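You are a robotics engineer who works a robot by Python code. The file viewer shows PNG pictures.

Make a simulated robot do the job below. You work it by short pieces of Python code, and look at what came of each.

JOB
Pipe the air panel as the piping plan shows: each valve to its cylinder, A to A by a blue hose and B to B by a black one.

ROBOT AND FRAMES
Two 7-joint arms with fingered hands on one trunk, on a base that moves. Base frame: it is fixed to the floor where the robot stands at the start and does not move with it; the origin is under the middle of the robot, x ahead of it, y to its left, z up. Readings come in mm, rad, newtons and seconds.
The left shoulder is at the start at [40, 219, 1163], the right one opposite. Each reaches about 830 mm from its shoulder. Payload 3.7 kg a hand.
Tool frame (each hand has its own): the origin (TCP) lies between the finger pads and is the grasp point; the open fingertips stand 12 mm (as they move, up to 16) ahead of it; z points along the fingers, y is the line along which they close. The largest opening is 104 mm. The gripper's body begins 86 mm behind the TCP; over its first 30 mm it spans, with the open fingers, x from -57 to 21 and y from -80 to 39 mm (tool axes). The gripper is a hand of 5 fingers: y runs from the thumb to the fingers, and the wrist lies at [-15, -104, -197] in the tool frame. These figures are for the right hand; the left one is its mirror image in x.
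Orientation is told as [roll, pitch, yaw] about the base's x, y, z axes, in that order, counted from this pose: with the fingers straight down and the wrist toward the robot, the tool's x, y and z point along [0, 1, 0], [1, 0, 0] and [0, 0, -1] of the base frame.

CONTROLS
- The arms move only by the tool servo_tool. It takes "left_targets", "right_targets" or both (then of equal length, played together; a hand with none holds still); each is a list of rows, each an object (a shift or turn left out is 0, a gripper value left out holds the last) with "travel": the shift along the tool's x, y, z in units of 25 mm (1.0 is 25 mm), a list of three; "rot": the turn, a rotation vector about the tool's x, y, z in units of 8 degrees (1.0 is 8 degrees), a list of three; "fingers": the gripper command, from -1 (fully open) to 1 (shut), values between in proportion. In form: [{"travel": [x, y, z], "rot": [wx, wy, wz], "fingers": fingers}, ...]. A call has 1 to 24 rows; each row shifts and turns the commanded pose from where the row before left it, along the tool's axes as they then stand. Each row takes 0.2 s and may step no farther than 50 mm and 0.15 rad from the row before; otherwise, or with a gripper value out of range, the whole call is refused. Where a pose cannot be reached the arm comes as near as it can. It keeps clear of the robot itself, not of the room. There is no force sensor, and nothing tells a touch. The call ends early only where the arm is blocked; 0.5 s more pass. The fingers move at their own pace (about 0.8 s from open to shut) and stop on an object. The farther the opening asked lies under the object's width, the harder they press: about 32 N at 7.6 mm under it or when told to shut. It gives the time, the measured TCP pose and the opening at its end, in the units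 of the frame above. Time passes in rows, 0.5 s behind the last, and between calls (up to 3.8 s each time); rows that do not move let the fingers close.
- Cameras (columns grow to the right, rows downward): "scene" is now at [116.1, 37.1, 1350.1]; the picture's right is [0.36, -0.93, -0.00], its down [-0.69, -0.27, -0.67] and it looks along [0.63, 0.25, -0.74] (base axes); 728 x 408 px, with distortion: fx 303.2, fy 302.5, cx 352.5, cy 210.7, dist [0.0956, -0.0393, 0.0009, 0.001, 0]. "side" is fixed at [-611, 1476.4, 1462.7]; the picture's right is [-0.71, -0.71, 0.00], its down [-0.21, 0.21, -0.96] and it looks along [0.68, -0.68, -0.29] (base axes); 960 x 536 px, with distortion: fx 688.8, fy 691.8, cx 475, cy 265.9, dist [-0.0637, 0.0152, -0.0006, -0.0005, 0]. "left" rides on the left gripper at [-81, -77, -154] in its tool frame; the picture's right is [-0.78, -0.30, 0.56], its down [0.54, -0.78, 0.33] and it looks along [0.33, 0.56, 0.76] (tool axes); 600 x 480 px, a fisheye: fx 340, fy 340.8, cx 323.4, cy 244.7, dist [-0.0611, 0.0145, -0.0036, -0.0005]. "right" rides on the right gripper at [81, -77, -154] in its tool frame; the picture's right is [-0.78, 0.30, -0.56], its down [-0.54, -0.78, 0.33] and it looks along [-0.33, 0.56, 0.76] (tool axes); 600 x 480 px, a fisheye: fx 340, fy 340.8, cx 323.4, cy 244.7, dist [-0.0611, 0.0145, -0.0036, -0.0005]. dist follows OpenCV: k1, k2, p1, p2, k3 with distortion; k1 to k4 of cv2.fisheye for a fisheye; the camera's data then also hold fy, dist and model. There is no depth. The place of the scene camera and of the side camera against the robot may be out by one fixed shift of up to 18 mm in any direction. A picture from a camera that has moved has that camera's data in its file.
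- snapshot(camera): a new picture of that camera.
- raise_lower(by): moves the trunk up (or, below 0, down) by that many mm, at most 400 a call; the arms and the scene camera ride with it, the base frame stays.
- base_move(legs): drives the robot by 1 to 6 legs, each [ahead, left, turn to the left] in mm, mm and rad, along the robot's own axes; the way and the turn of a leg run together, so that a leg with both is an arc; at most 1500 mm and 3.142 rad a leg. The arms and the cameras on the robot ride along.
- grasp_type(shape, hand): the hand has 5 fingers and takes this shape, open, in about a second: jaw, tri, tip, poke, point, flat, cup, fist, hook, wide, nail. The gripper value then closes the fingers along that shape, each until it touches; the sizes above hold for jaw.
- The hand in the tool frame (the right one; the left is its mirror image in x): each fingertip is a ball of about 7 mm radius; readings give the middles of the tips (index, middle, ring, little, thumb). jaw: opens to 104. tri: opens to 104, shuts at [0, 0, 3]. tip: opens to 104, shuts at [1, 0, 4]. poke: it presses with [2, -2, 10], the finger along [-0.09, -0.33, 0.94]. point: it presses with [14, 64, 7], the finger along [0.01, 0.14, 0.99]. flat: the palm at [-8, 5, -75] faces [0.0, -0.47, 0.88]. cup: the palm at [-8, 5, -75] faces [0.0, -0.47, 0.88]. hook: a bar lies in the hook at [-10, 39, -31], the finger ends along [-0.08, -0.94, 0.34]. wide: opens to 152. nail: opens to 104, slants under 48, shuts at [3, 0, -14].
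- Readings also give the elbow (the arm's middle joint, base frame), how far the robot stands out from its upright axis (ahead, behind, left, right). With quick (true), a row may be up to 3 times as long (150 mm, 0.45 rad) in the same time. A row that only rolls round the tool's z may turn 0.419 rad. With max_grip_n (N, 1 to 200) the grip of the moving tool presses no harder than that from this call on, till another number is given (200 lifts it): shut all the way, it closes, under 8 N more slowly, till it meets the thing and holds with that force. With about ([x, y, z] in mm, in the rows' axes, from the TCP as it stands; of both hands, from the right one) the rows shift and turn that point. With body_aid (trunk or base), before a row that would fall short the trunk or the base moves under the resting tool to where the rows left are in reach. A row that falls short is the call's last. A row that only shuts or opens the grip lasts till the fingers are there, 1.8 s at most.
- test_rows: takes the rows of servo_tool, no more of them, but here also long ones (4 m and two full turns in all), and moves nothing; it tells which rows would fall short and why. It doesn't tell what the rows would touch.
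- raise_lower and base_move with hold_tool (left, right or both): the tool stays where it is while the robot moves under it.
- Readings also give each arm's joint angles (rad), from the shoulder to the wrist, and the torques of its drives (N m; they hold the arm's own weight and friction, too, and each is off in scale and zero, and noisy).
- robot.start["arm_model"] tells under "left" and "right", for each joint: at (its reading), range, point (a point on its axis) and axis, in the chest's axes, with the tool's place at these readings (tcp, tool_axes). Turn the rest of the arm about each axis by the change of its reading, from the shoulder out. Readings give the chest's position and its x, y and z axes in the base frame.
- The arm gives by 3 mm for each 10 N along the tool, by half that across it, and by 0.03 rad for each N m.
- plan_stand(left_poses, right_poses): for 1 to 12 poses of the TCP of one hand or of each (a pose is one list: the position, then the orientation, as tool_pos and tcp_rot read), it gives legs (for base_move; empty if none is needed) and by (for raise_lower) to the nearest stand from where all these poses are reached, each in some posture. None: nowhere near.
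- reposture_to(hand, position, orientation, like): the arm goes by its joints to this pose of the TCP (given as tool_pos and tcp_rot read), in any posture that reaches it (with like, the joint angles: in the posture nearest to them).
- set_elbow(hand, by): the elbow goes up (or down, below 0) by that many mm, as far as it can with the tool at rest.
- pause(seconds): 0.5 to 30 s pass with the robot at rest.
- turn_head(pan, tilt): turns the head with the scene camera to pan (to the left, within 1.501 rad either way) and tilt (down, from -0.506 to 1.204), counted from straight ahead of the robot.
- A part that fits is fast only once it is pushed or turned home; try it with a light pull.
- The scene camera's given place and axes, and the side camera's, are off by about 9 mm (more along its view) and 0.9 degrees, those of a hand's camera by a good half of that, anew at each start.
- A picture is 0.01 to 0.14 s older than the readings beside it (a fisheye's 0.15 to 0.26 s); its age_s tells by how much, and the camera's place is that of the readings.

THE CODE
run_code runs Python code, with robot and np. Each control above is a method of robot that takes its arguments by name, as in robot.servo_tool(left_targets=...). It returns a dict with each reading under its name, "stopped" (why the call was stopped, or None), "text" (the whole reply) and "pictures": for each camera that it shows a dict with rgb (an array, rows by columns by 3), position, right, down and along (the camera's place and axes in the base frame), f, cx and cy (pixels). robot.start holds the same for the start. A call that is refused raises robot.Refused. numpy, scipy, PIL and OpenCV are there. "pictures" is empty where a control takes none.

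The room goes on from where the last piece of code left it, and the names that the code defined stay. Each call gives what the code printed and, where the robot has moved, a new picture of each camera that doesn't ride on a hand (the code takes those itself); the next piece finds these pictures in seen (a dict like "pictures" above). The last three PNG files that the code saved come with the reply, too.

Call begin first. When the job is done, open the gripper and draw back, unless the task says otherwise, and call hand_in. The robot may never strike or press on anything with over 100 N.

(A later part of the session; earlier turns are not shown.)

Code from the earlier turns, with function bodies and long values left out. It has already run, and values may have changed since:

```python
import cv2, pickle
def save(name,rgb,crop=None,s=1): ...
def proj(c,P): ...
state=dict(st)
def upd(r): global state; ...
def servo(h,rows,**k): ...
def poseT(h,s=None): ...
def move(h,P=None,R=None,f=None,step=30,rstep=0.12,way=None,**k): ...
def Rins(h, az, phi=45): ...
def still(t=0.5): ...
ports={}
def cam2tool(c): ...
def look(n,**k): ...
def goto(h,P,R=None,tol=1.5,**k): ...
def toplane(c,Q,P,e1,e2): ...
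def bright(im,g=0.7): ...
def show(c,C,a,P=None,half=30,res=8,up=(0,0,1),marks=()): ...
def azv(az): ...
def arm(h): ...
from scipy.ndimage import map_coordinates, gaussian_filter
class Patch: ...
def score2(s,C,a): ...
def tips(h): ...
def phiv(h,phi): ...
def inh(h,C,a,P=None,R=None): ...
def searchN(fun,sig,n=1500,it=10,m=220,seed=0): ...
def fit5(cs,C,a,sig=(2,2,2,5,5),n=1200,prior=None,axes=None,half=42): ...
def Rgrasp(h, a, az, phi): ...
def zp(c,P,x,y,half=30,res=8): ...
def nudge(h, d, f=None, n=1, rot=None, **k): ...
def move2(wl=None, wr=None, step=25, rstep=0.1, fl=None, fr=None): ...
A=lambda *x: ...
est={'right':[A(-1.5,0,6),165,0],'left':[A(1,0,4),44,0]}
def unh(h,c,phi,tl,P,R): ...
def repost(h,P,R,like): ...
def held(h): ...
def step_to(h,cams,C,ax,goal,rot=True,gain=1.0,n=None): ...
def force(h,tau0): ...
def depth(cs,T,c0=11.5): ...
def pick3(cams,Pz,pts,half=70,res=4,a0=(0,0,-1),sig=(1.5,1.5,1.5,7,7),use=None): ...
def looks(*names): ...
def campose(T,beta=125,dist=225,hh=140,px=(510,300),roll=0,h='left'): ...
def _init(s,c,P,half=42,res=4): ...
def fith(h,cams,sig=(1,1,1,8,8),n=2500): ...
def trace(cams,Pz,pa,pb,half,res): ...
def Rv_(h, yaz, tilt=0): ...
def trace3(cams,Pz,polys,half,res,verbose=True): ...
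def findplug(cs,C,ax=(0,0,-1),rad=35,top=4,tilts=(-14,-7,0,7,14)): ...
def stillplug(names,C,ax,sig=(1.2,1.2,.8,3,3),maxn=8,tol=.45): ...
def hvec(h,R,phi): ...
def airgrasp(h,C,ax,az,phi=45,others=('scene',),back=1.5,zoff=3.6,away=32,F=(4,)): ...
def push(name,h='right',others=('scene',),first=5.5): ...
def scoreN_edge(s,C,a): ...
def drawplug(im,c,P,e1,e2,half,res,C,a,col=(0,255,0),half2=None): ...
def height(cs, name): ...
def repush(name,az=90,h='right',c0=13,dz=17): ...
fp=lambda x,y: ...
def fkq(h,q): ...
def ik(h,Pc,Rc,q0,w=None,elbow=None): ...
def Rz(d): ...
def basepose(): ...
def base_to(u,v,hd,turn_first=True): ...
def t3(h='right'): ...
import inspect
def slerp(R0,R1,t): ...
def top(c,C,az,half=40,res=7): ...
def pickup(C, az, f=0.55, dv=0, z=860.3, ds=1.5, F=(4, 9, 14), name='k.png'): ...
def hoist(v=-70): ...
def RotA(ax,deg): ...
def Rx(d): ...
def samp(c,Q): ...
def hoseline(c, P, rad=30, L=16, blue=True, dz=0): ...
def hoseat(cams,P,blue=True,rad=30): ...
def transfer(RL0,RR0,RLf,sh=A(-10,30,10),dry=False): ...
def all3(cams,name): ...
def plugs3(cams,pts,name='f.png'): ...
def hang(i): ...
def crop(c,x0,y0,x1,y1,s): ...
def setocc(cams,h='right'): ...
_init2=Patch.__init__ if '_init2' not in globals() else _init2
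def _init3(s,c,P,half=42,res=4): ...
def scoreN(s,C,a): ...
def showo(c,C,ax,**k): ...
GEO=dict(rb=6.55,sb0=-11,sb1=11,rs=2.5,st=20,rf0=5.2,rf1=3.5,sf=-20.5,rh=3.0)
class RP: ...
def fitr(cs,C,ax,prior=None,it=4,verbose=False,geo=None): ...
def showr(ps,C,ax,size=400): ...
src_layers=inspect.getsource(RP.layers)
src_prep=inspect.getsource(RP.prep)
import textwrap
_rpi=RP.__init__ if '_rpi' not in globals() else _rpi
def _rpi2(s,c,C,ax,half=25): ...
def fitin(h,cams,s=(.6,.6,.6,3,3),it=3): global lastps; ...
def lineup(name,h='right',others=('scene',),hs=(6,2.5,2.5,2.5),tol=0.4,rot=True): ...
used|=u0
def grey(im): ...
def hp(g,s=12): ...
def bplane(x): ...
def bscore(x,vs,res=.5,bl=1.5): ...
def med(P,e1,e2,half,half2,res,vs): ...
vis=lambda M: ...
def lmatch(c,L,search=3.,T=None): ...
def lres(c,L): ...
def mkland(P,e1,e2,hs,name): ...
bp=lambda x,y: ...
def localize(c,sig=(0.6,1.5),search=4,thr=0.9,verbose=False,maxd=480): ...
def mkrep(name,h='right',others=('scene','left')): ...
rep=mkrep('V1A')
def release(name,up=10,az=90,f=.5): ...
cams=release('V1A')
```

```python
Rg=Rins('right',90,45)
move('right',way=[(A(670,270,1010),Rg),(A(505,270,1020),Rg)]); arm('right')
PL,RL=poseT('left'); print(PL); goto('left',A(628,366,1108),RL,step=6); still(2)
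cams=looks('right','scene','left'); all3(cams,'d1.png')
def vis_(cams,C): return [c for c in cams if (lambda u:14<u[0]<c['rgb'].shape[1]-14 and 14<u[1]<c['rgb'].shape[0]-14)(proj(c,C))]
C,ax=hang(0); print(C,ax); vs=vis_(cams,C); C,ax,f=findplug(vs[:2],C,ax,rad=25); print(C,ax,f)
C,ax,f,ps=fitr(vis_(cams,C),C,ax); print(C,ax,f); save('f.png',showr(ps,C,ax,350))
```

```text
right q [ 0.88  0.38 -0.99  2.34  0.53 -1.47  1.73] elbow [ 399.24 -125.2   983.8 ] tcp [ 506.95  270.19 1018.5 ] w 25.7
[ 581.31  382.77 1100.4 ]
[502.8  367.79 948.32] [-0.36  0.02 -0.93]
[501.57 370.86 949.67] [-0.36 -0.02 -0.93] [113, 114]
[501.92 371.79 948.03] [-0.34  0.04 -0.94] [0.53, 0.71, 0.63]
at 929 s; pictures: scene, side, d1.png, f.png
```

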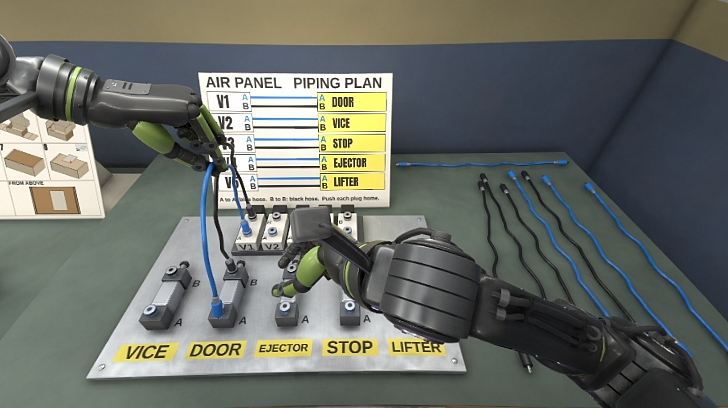

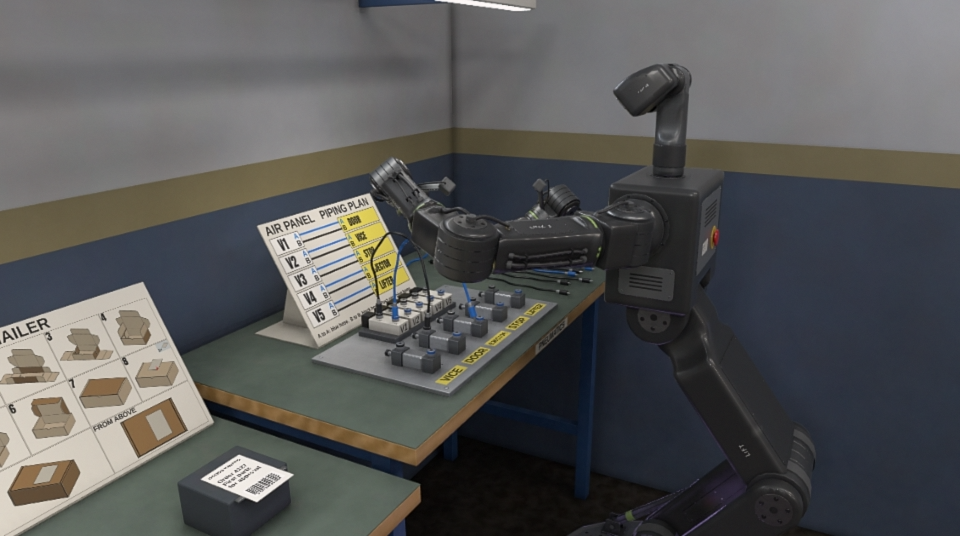

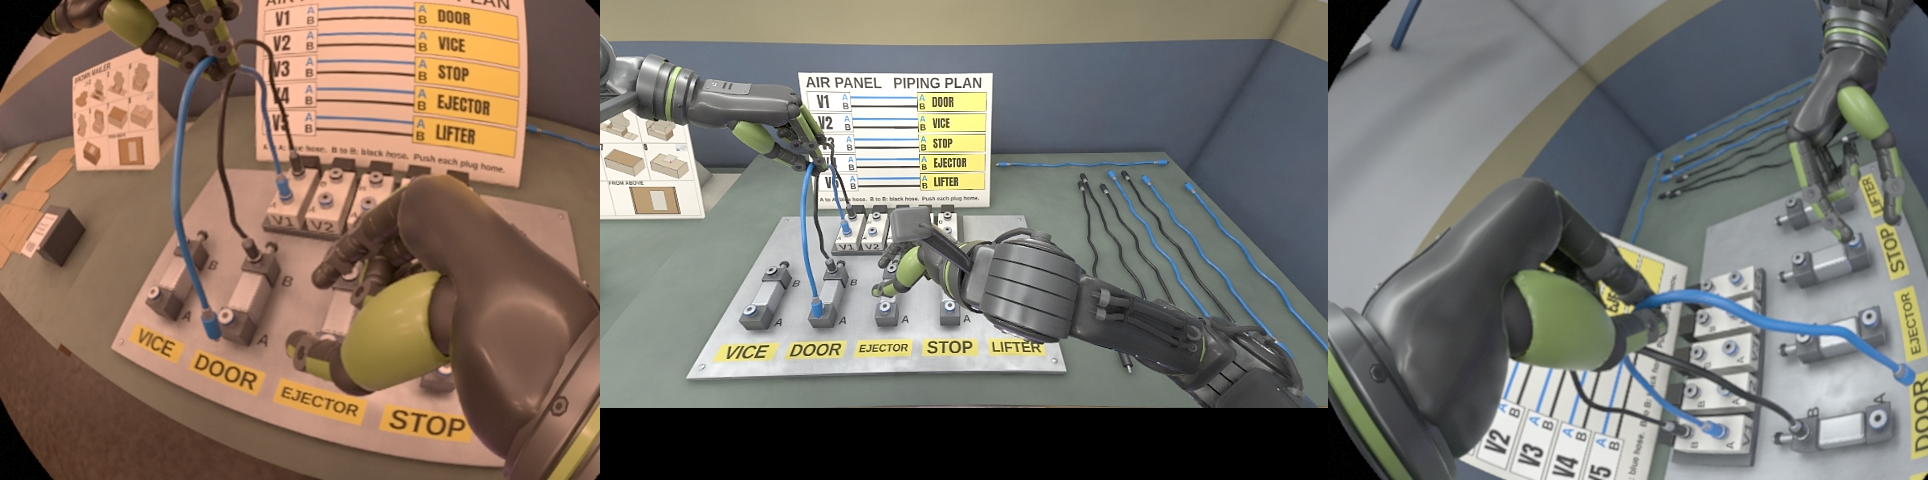

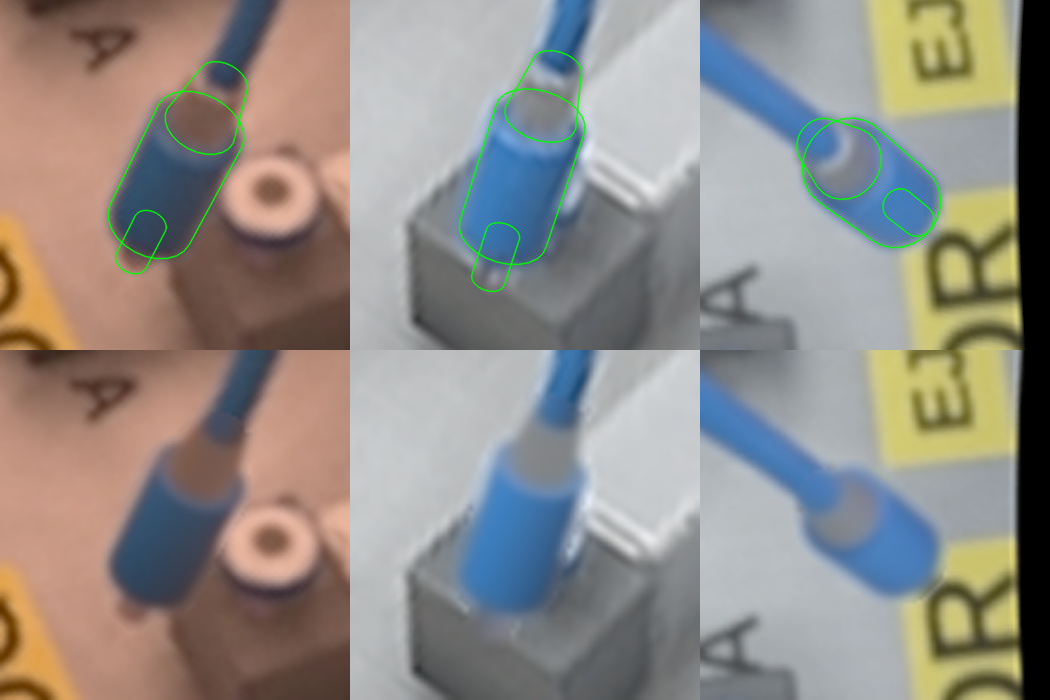

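```python
def stillplug(names,C,ax,maxn=8,tol=.45,h='right'):
    last=None
    for i in range(maxn):
        still(0.55+0.17*(i%3) if i<2 else 1.3+.17*(i%3)); cams=[look(n) for n in names]; setocc(cams,h); vs=vis_(cams,C)
        C1,ax1,f=fit5(vs,C,ax,(1.2,1.2,.8,3,3),600); C,ax,f,ps=fitr(vs,C1,ax1,it=2)
        if last is not None and np.linalg.norm((C-last)[:2])<tol: return cams,(C+last)/2,ax,f
        last=C
    print('not still'); return cams,C,ax,f
def airgrasp(h,C,ax,az,phi=45,others=('scene','left'),back=2.2,zoff=4.5,away=32,F=(4,9,15),yoff=-1,fo=.42):
    ims=[]; names=(h,)+others; off=A(0,yoff,zoff)
    Rg=Rgrasp(h,ax,az,phi); hv=hvec(h,Rg,phi); G=C-back*ax-Rg@off
    r=goto(h,G-away*hv,Rg,f=fo,tol=5,step=15)
    cams,C,ax,f=stillplug(names,C,ax); P,R=cam2tool(cams[0]); print('near',C,inh(h,C,ax,P,R),f); ims.append(np.vstack([show(c,C,ax,half=32,res=5) for c in cams]))
    G=C-back*ax-R@off
    if abs(np.linalg.norm(G-P)-away)>12: print('far off'); save('g.png',np.hstack(ims)); return False
    nudge(h,G-P,n=4)
    for i in range(4):
        cams=looks(*names); setocc(cams,h); P,R=cam2tool(cams[0]); C0,a0=C,ax
        C,ax,f,ps=fitr(vis_(cams,C),C,ax,prior=lambda Cc,a:np.r_[(Cc-C0)/A(.5,.5,.15),np.degrees(a-a0)/.5],it=2); G=C-back*ax-R@off; e=G-P; print('in',C,inh(h,C,ax,P,R),f)
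        if abs(e@hv)<0.5 and np.linalg.norm(e)<1.6: break
        nudge(h,e*.85)
    ims.append(np.vstack([show(c,C,ax,half=32,res=5) for c in cams])); c0=inh(h,C,ax,P,R)
    for Fo in F:
        servo(h,[{'fingers':1}],max_grip_n=Fo); Ft=tips(h)[0]; print('F',Fo,Ft.ravel(),state[h+'_grip_width']); ok=held(h)>18 and abs(Ft[0,0]-Ft[1,0])<4
        if not ok: break
    est[h]=[A(c0[0][0],(Ft[0,1]+Ft[1,1])/2+.4,c0[0][2]),c0[1],c0[2]]; cams=looks(*names)
    if ok: C,ax,f=fitin(h,cams,(1,1,1,5,5),it=4); print('held',est[h],f)
    ims.append(np.vstack([show(c,C,ax,half=32,res=5) for c in cams])); save('g.png',np.hstack(ims)); return ok
ok=airgrasp('right',C,ax,90); arm('right'); print(ok)
```

```text
near [502.04 371.38 947.94] (array([21.4 , -0.38, 27.32]), 45.8, -0.7) [0.7, 0.73, 0.69]
in [502.28 371.37 947.83] (array([-3.64, -1.77,  6.26]), 45.6, -1.0) [0.81, 0.88, 0.64]
in [502.44 371.39 947.68] (array([-2.21,  0.24,  6.45]), 45.4, -1.1) [0.87, 1.02, 0.67]
F 4 [  1.3   9.5   4.8   0.  -14.1   2.9] 4.4
F 9 [  1.6   8.5   5.3   0.3 -12.7   3.2] 3.8
F 15 [  1.1   8.6   4.6  -0.9 -12.6   3.3] 2.9
held [array([-1.14, -1.21,  7.02]), 43.9, 0.6] [0.93, 1.09, 0.7]
right q [ 0.84  0.11 -1.07  1.97  0.62 -1.42  1.81] elbow [404.09 -40.93 959.8 ] tcp [503.21 367.75 953.7 ] w 3.5
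True
at 938 s; pictures: scene, side, g.png
```

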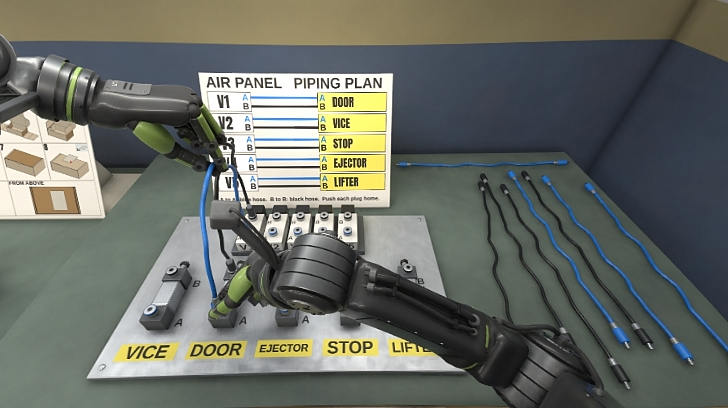

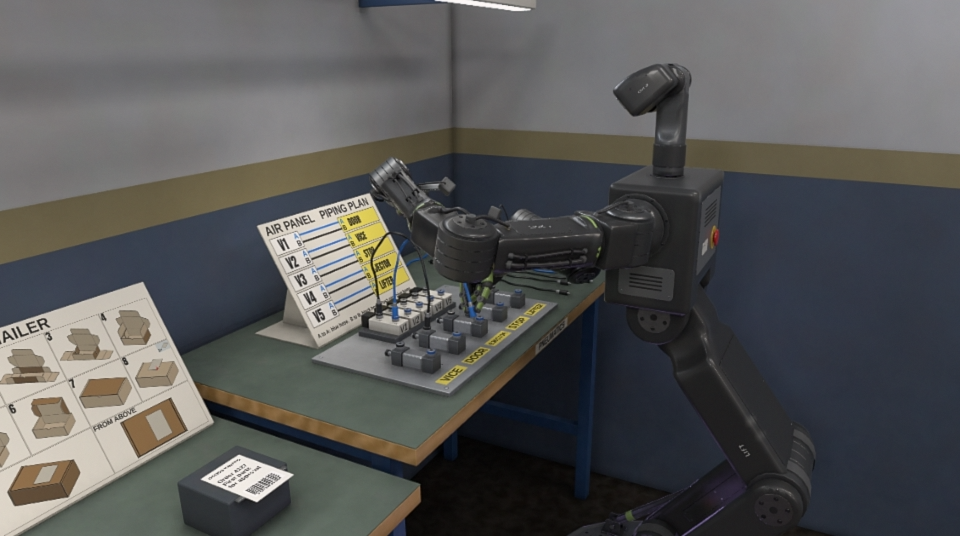

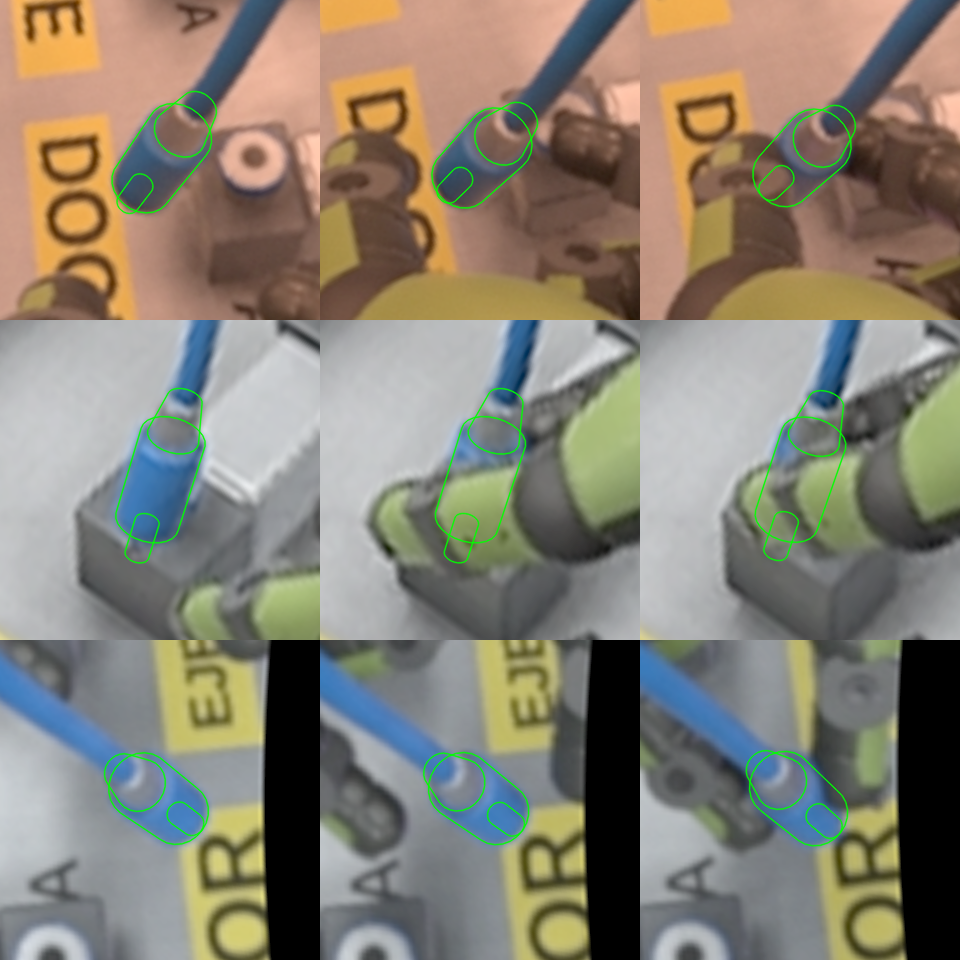

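```python
upd(robot.set_elbow(hand='right',by=50)); arm('right')
nudge('left',A(0,10,-8),n=2); still(.6)
e=lineup('DOORA',others=('scene','left'),hs=(8,2.5,2.5,2.5),tol=.5); arm('right')
```

```text
right q [ 1.03  0.19 -1.25  1.98  0.7  -1.29  1.99] elbow [ 433.29  -62.41 1005.1 ] tcp [503.27 367.62 953.4 ] w 3.1
start [array([-1.16, -1.88,  7.28]), 45.3, -6.0] [0.87, 0.93, 0.63]
946.6 [ 0.    0.02 -1.  ] [array([-1.37, -2.08,  6.69]), 43.9, -5.7] [0.83, 0.94, 0.47] tip-port [-1.76  0.53  6.93] [(9, 26), (13, 38), (9, 17)]
951.7 [-0.    0.05 -1.  ] [array([-2.04, -1.9 ,  6.85]), 42.2, -5.9] [0.88, 0.94, 0.49] tip-port [ 0.15 -0.34  2.33] [(9, 26), (13, 38), (9, 17)]
right q [ 0.98  0.15 -1.43  1.96  0.16 -1.21  1.99] elbow [429.22 -54.16 989.7 ] tcp [531.2  388.15 931.9 ] w 2.5
at 953 s; pictures: scene, side, l.png
```

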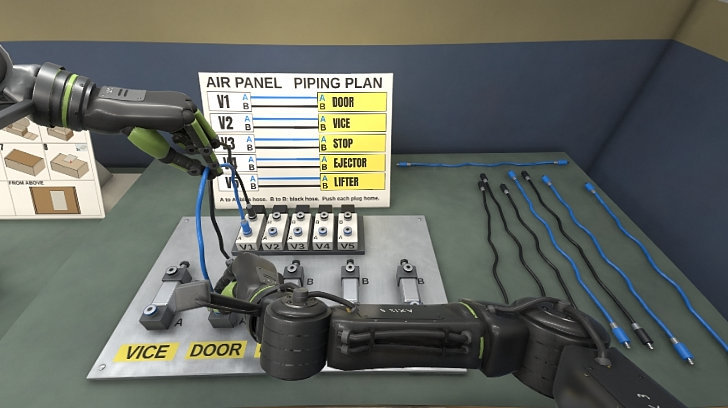

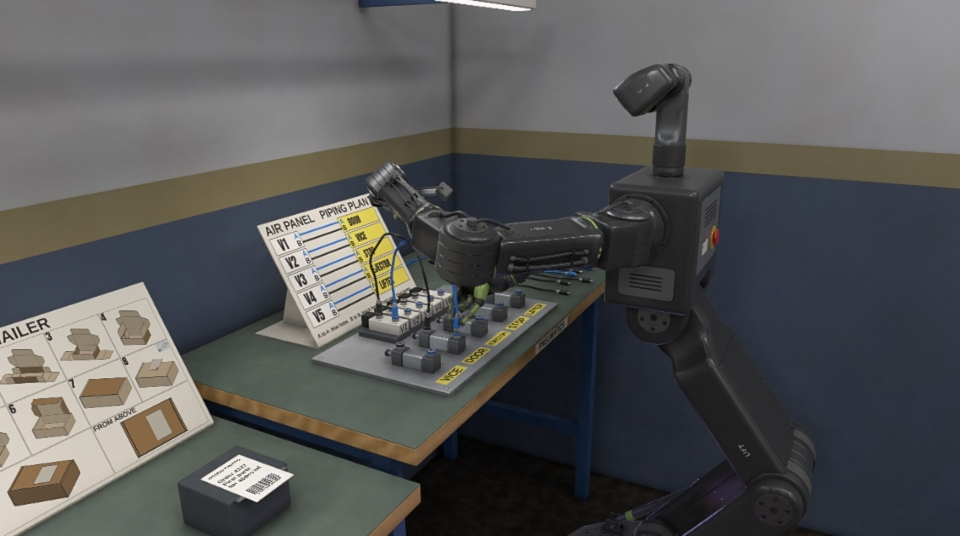

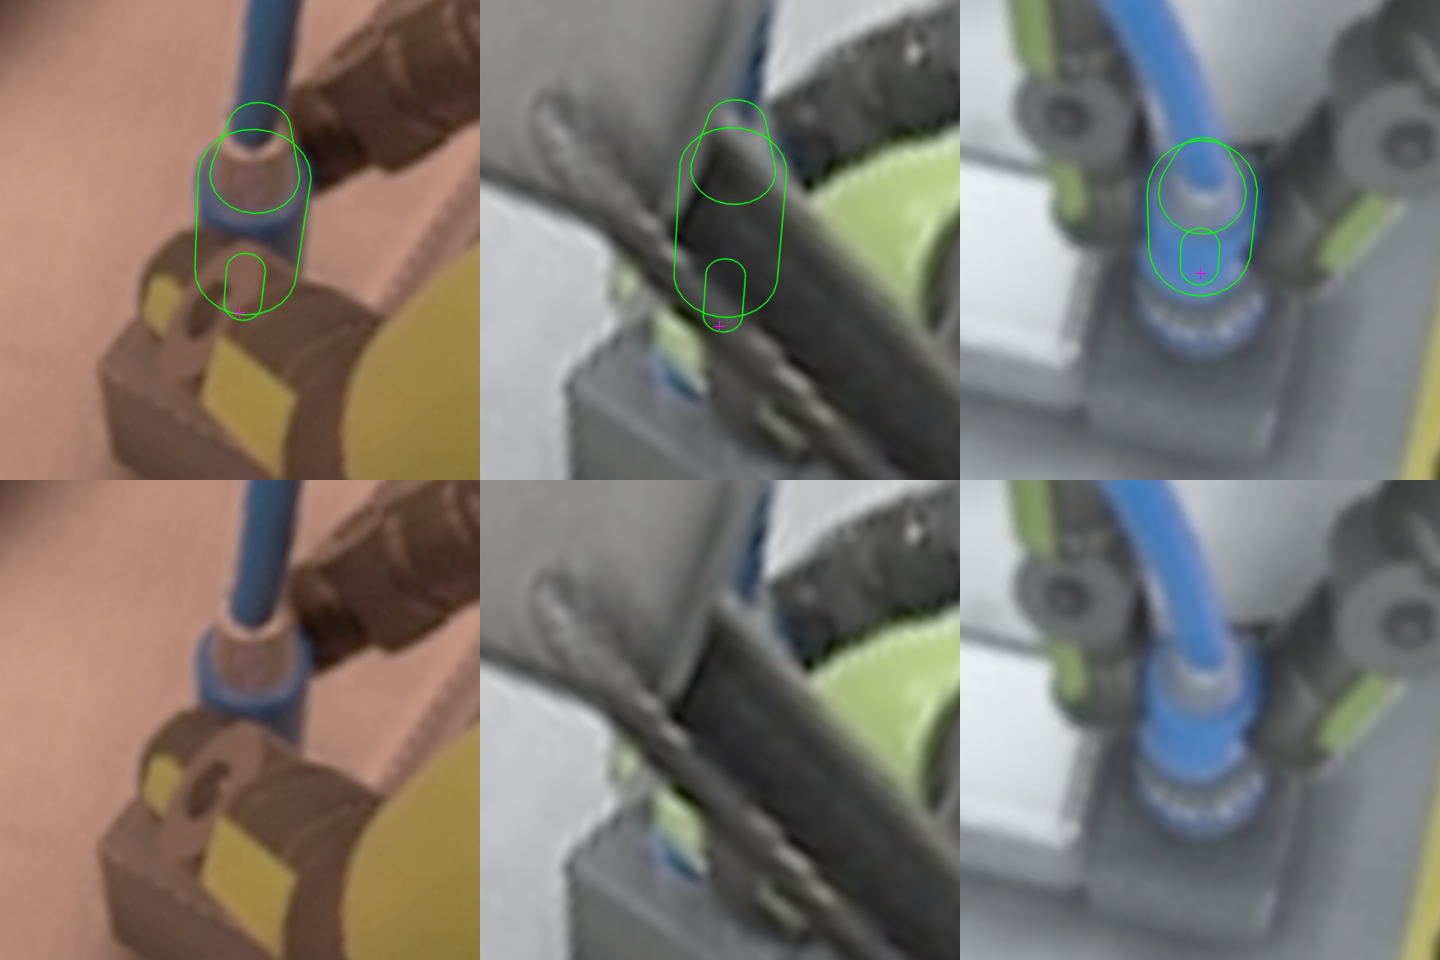

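```python
def insert(name,others=('left',),az=90,bias=A(0,0,0)):
    T=ports[name]; cams=[look(n) for n in ('right',)+others]; C,ax,f=fitin('right',cams); e=C+20*ax-T-bias; print('start',e,ax)
    if np.hypot(*e[:2])>1.6: return False
    rep=mkrep(name,others=others); tau0=np.array(state['right_joint torques'])
    nudge('right',A(-e[0],-e[1],-max(e[2]+1.5,2)),n=2); e=rep('a')
    nudge('right',A(0,0,-5),n=2); e=rep('b')
    if e[2]>-2.3 or np.hypot(*e[:2])>1.5: print('not entered'); nudge('right',A(0,0,8),n=2); return False
    for i in range(5):
        P,R=cam2tool(lcams[0]); C,ax=unh('right',*est['right'],P,R); d=np.clip(-(C-T)[:2]*.8,-1.5,1.5); z0=e[2]
        nudge('right',A(*d,-6 if i<2 else -4),n=2); e=rep('p%d'%i); F=force('right',tau0)
        if e[2]<-8.7 and (abs(e[2]-z0)<.8 or F[2]<-14): return True
        if F[2]<-20 or held('right')<17: break
    return False
ok=insert('DOORA'); print(ok)
```

```text
start [-1.91  0.8   2.74] [-0.09  0.07 -0.99]
False
at 957 s; pictures: none, as the robot has not moved
```

```python
e=lineup('DOORA',others=('left',),hs=(2.8,2.5,2.5),tol=.5); print(tips('right')[0].ravel())
if np.hypot(*e[:2])<.8: ok=insert('DOORA'); print(ok)
```

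```text
start [array([-1.91, -2.29,  7.02]), 41.3, -9.8] [1.06, 0.54]
965.0 [ 0.01  0.03 -1.  ] [array([-1.41, -2.08,  6.48]), 39.2, -8.8] [0.7, 0.61] tip-port [ 1.45 -0.06  4.59] [(8, 27), (9, 17)]
969.2 [ 0.01  0.06 -1.  ] [array([-0.87, -2.74,  6.47]), 37.9, -8.9] [1.14, 0.53] tip-port [-1.23  0.77  2.74] [(8, 27), (9, 18)]
970.4 [ 0.02  0.06 -1.  ] [array([-0.37, -2.33,  6.24]), 37.6, -8.5] [0.88, 0.65] tip-port [ 1.37 -0.03  4.21] [(8, 27), (9, 17)]
[  3.4   8.9   5.1   0.9 -13.6   3.6]
at 970 s; pictures: scene, side, l.png
```

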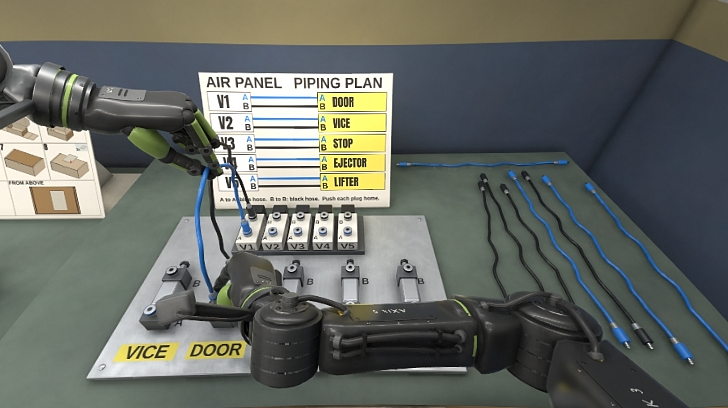

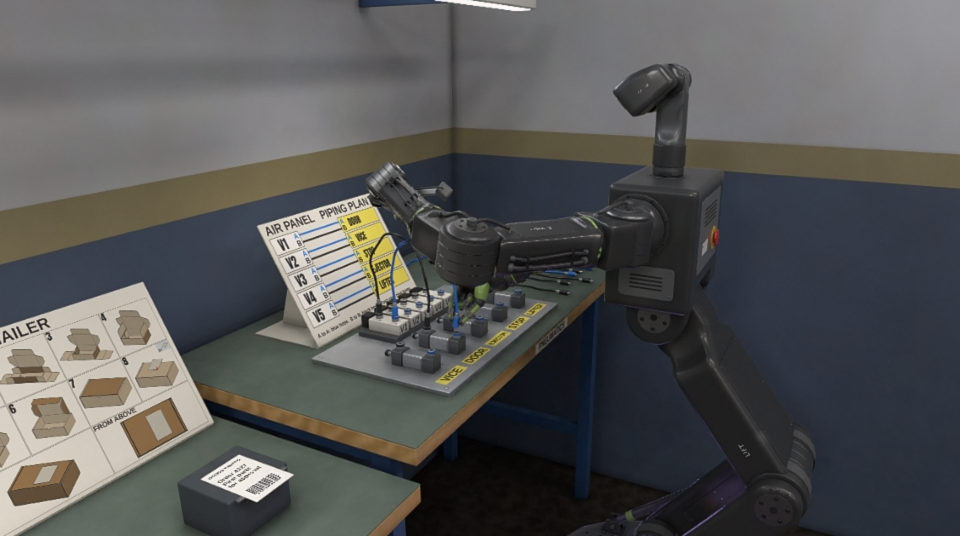

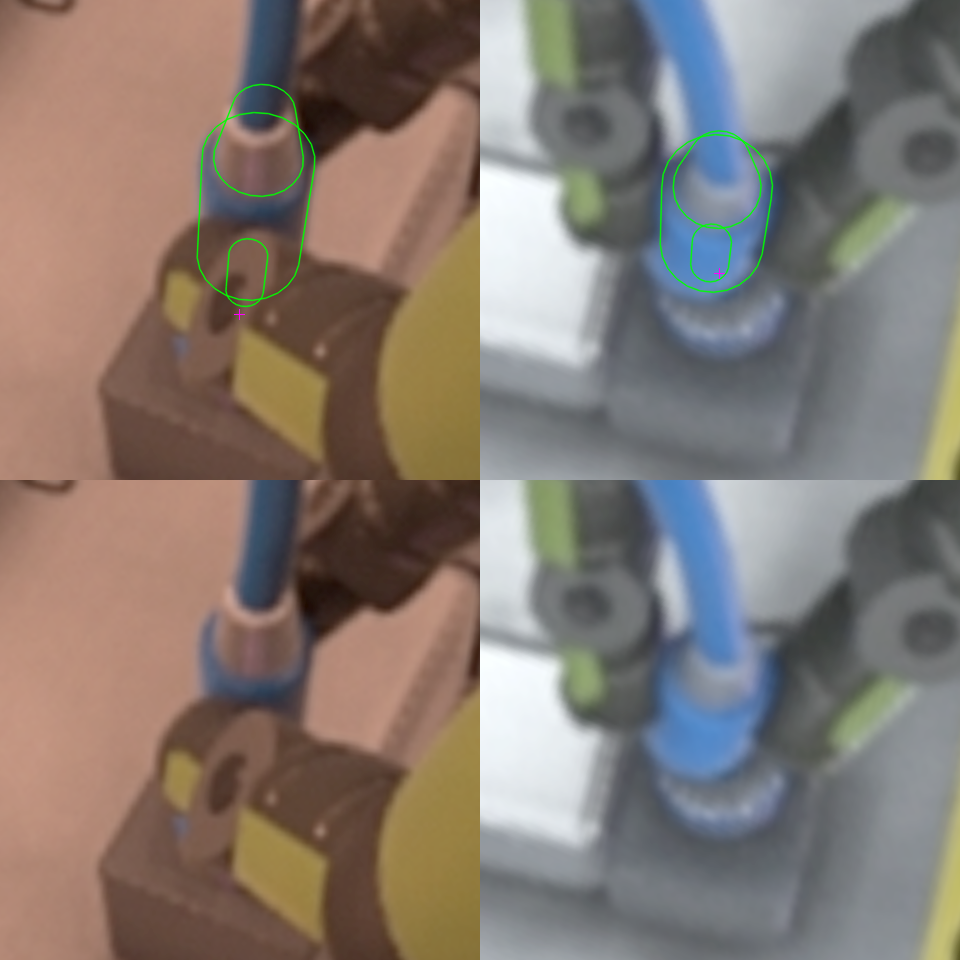

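```python
cams=lcams; P,R=cam2tool(cams[0]); C0,a0=unh('right',*est['right'],P,R); T=ports['DOORA']
C5,a5,f5=fit5(cams,C0,a0,(1,1,1,5,5),2000); print('edge',C5+20*a5-T,a5,f5,inh('right',C5,a5,P,R))
MARG=[0.]
src=textwrap.dedent(src_prep).replace("GEO['sf']-9","GEO['sf']-7").replace("4.2*s.res","5.5*s.res").replace("GEO['sf']-1)","GEO['sf']+1.5)").replace("2.6*s.res","3.8*s.res").replace('def prep','def _prep').replace("dist>1.3*sg+.5","dist>1.3*sg+.5+MARG[0]*s.res").replace("dist<1.3*s.sy+.5","dist<1.3*s.sy+.5+MARG[0]*s.res")
exec(src); RP.prep=_prep
out=[(C5,a5)]
for mg,(Cs,as_) in ((0,(C5,a5)),(1.2,(C0,a0)),(1.2,(C5,a5))):
    MARG[0]=mg; C1,a1,f,ps=fitr(cams,Cs,as_,it=5); print(mg,C1+20*a1-T,a1,f,inh('right',C1,a1,P,R)); out.append((C1,a1))
MARG[0]=0
save('f.png',np.vstack([np.hstack([showo(c,C,a,P=C0,half=22,res=10) for C,a in out]) for c in cams]))
```

```text
edge [2.73 1.25 3.93] [ 0.05  0.1  -0.99] [64, 49] (array([-0.33, -1.63,  6.93]), 35.3, -6.7)
0 [1.59 0.19 4.23] [ 0.02  0.07 -1.  ] [0.88, 0.63] (array([-0.32, -2.22,  6.3 ]), 37.2, -8.2)
1.2 [1.89 0.16 4.16] [ 0.03  0.07 -1.  ] [0.84, 0.7] (array([-0.39, -2.1 ,  6.36]), 37.2, -7.7)
1.2 [1.77 0.07 4.2 ] [ 0.03  0.07 -1.  ] [0.84, 0.71] (array([-0.37, -2.14,  6.31]), 37.4, -7.9)
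at 970 s; pictures: f.png
```

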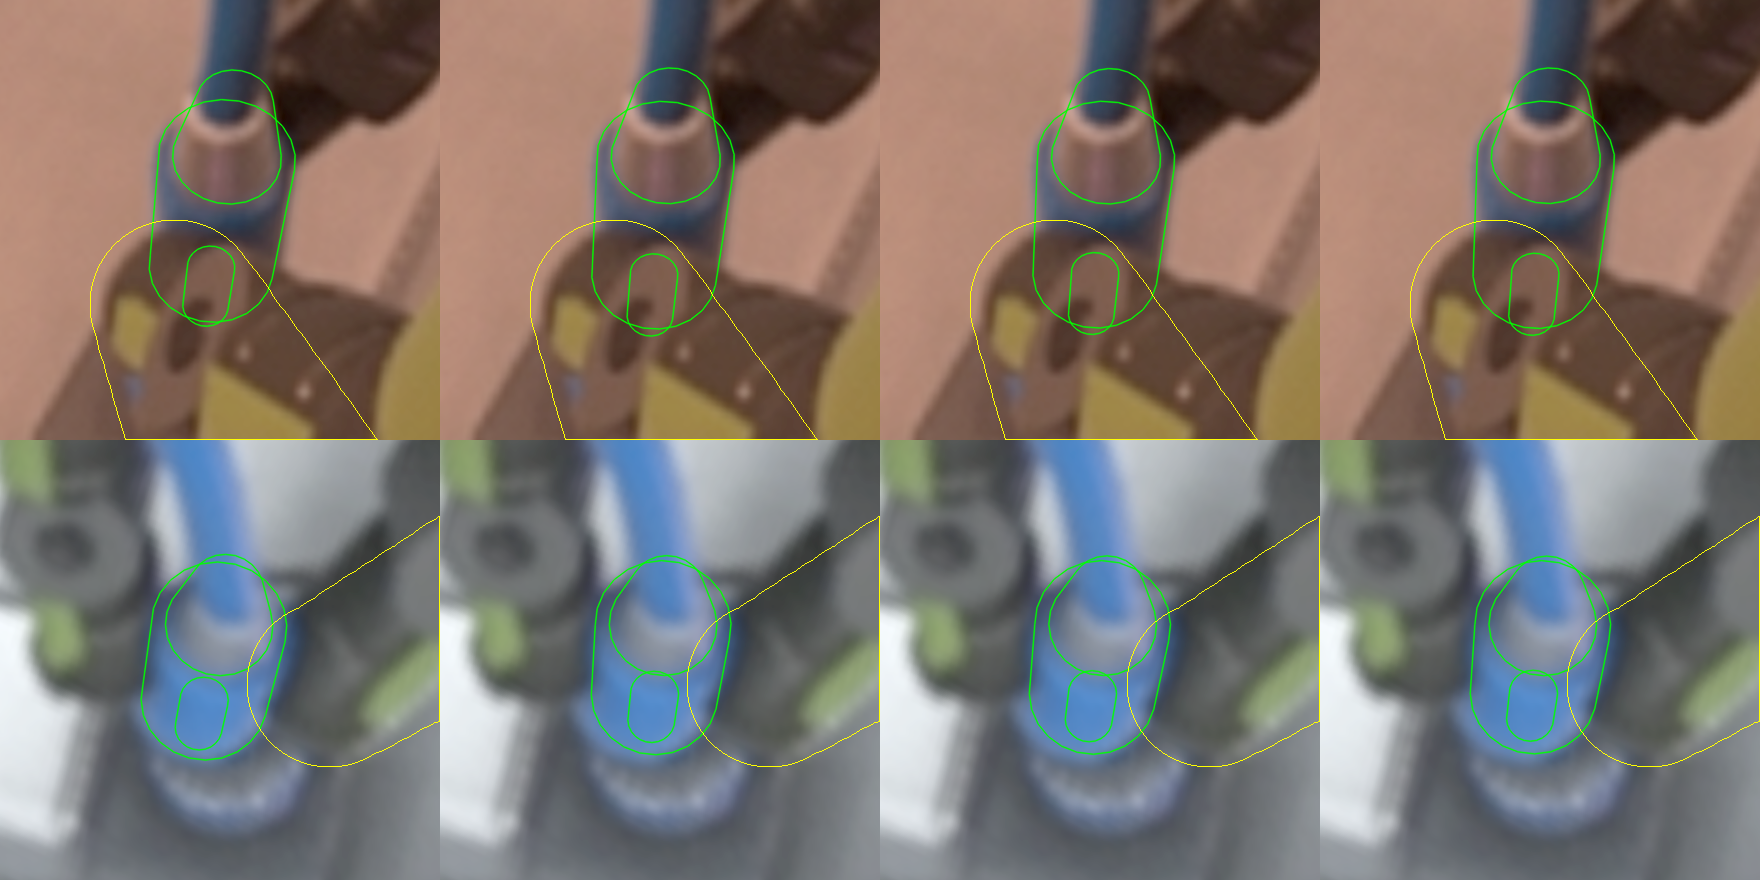

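```python
def setocc(cams,h='right'):
    own=[c for c in cams if c['name']==h][0]; P,R=cam2tool(own); F=np.array(state[h+'_fingertips'])
    sp=[(F[4]+t*A(0,-.55,-.83),8.2+.04*t) for t in np.arange(0,45,2.5)]+[(F[0]+t*A(0,.72,-.69),7.6+.04*t) for t in np.arange(0,35,2.5)]
    for c in cams: c['occ']=[(P+R@q,r) for q,r in sp]
setocc(cams); C5,a5,f5=fit5(cams,C0,a0,(1,1,1,5,5),2000); print('edge',C5+20*a5-T,a5,f5,inh('right',C5,a5,P,R)); out=[(C5,a5)]
for mg,(Cs,as_) in ((0,(C5,a5)),(.7,(C0,a0)),(.7,(C5,a5))):
    MARG[0]=mg; C1,a1,f,ps=fitr(cams,Cs,as_,it=5); print(mg,C1+20*a1-T,a1,f,inh('right',C1,a1,P,R)); out.append((C1,a1))
save('f.png',np.vstack([np.hstack([showo(c,C,a,P=C0,half=22,res=10) for C,a in out]) for c in cams]))
```

```text
edge [4.35 1.23 3.49] [ 0.12  0.1  -0.99] [47, 43] (array([-0.71, -1.5 ,  7.37]), 35.5, -2.7)
0 [3.66 0.65 3.42] [ 0.09  0.08 -0.99] [0.4, 0.54] (array([-0.79, -1.61,  7.24]), 36.7, -4.4)
0.7 [3.4  0.34 3.43] [ 0.08  0.07 -0.99] [0.5, 0.55] (array([-0.84, -1.74,  7.11]), 37.2, -4.8)
0.7 [3.64 0.55 3.43] [ 0.09  0.08 -0.99] [0.4, 0.55] (array([-0.8 , -1.63,  7.2 ]), 36.9, -4.4)
at 970 s; pictures: f.png
```

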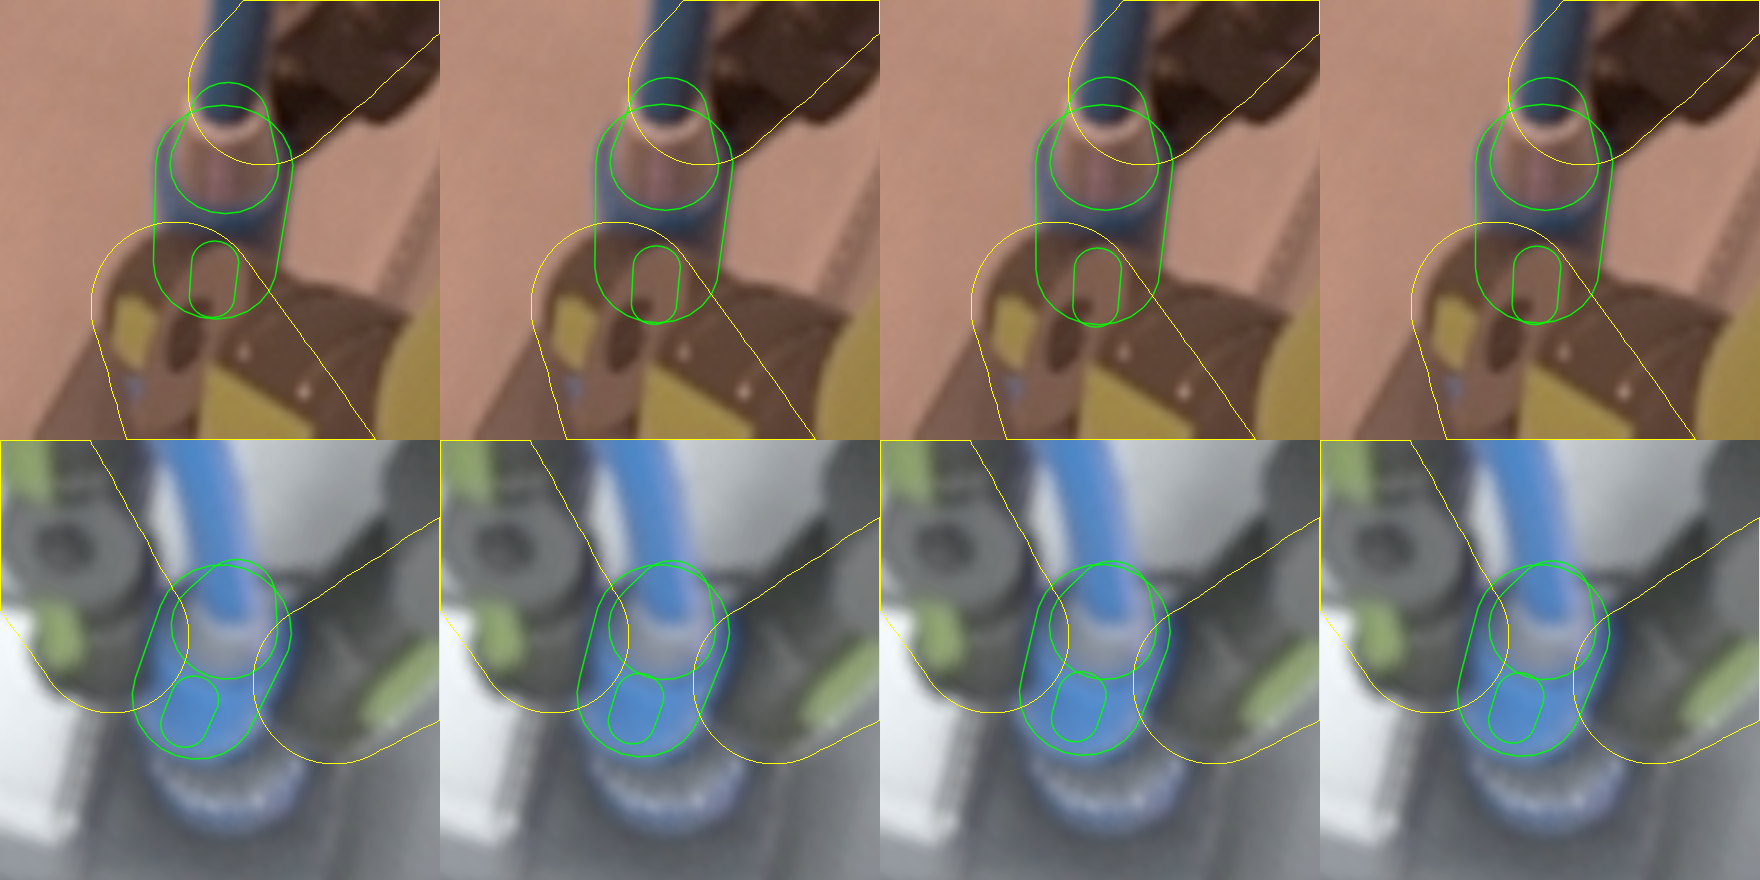

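```python
def occmask(s,c,C,a,res,n):
    # pixels where a finger is nearer than the plug
    cp=c['position']; dp=np.linalg.norm(np.array(s.P)-cp); Y,X=np.mgrid[0:n,0:n].astype(np.float32)
    def dep(sp,grow=0):
        D=np.full((n,n),np.inf,np.float32)
        if not len(sp): return D
        U=s.px(np.array([q for q,r in sp]))
        for (q,r),u in zip(sp,U):
            dq=np.linalg.norm(q-cp); k=dq/dp/res; rr=((X-u[0])**2+(Y-u[1])**2)*k*k; D=np.minimum(D,np.where(rr<(r+grow)**2,dq-np.sqrt(np.maximum(r*r-rr,0)),np.inf))
        return D
    Df=dep(c.get('occ',()),.3)
    if not np.isfinite(Df).any(): return np.zeros((n,n),bool)
    Dp=dep([(C+a*t,6.55) for t in np.arange(-9,9.1,3)]+[(C+a*t,4.5) for t in (-14,-17,-20)]+[(C+a*t,2.5) for t in (16,19)])
    from scipy.ndimage import distance_transform_edt
    idx=distance_transform_edt(~np.isfinite(Dp),return_distances=False,return_indices=True); return Df<Dp[idx[0],idx[1]]+1.5
def _init3(s,c,P,half=42,res=4):
    _init2(s,c,P,half,res); M=occmask(s,c,np.array(P,float),c.get('oax',A(0,0,-1.)),res,s.I.shape[0])
    s.V=1-gaussian_filter(M.astype(np.float32),1); s.gx=s.gx*s.V[...,None]; s.gy=s.gy*s.V[...,None]
Patch.__init__=_init3
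def _rpi2(s,c,C,ax,half=25):
    c2=dict(c); c2.pop('occ',None); _rpi(s,c2,C,ax,half,*{'scene':(.55,1.1),'right':(.75,1.4),'left':(.85,1.4)}[c['name']]); s.c=c
    s.occ=occmask(s,c,np.array(C,float),np.array(ax,float),s.res,s.n); s.prep(C,ax)
RP.__init__=_rpi2
src=textwrap.dedent(src_layers).replace("G['sf']-9","G['sf']-4").replace('def layers','def _layers').replace("ci(G['sf'],G['rh'])])]","ci(G['sf'],G['rh'])]),ci(G['sf'],G['rf1'])]").replace("[4,3,2,1,0] if a@w>0 else [0,1,3,4,2]","[4,5,3,2,1,0] if a@w>0 else [0,1,3,4,2,5]").replace("[None]*5","[None]*6").replace("out[4]*l/3]","out[4]*l/3,out[5]]")
exec(src); RP.layers=_layers
src_resid=inspect.getsource(RP.resid) if 'src_resid' not in globals() else src_resid
exec(textwrap.dedent(src_resid).replace('def resid','def _resid').replace('np.zeros(13)','np.zeros(14)').replace('np.eye(13)','np.eye(14)').replace('8,11]]','8,11,13]]')); RP.resid=_resid
GEO['rf1']=3.8; MARG[0]=.5
C5,a5,f5=fit5(cams,C0,a0,(1,1,1,5,5),2000); print('edge',C5+20*a5-T,a5,f5,inh('right',C5,a5,P,R)); out=[(C5,a5)]
for (Cs,as_) in ((C5,a5),(C0,a0)):
    C1,a1,f,ps=fitr(cams,Cs,as_,it=5); print(C1+20*a1-T,a1,f,inh('right',C1,a1,P,R)); out.append((C1,a1))
save('f.png',np.vstack([np.hstack([showo(c,C,a,P=C0,half=22,res=10) for C,a in out]+[cv2.resize(bright(p.resid(C1,a1,img=True)),(440,440),interpolation=cv2.INTER_CUBIC)]) for c,p in zip(cams,ps)]))
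```

```text
edge [3.26 1.2  4.3 ] [ 0.07  0.1  -0.99] [64, 50] (array([-0.17, -1.42,  6.65]), 35.3, -5.7)
[ 2.96 -0.    3.46] [ 0.06  0.05 -1.  ] [0.53, 0.62] (array([-0.8 , -1.73,  7.04]), 38.1, -6.1)
[ 2.96 -0.09  3.24] [ 0.06  0.05 -1.  ] [0.52, 0.62] (array([-0.95, -1.71,  7.21]), 38.4, -6.2)
at 970 s; pictures: f.png
```

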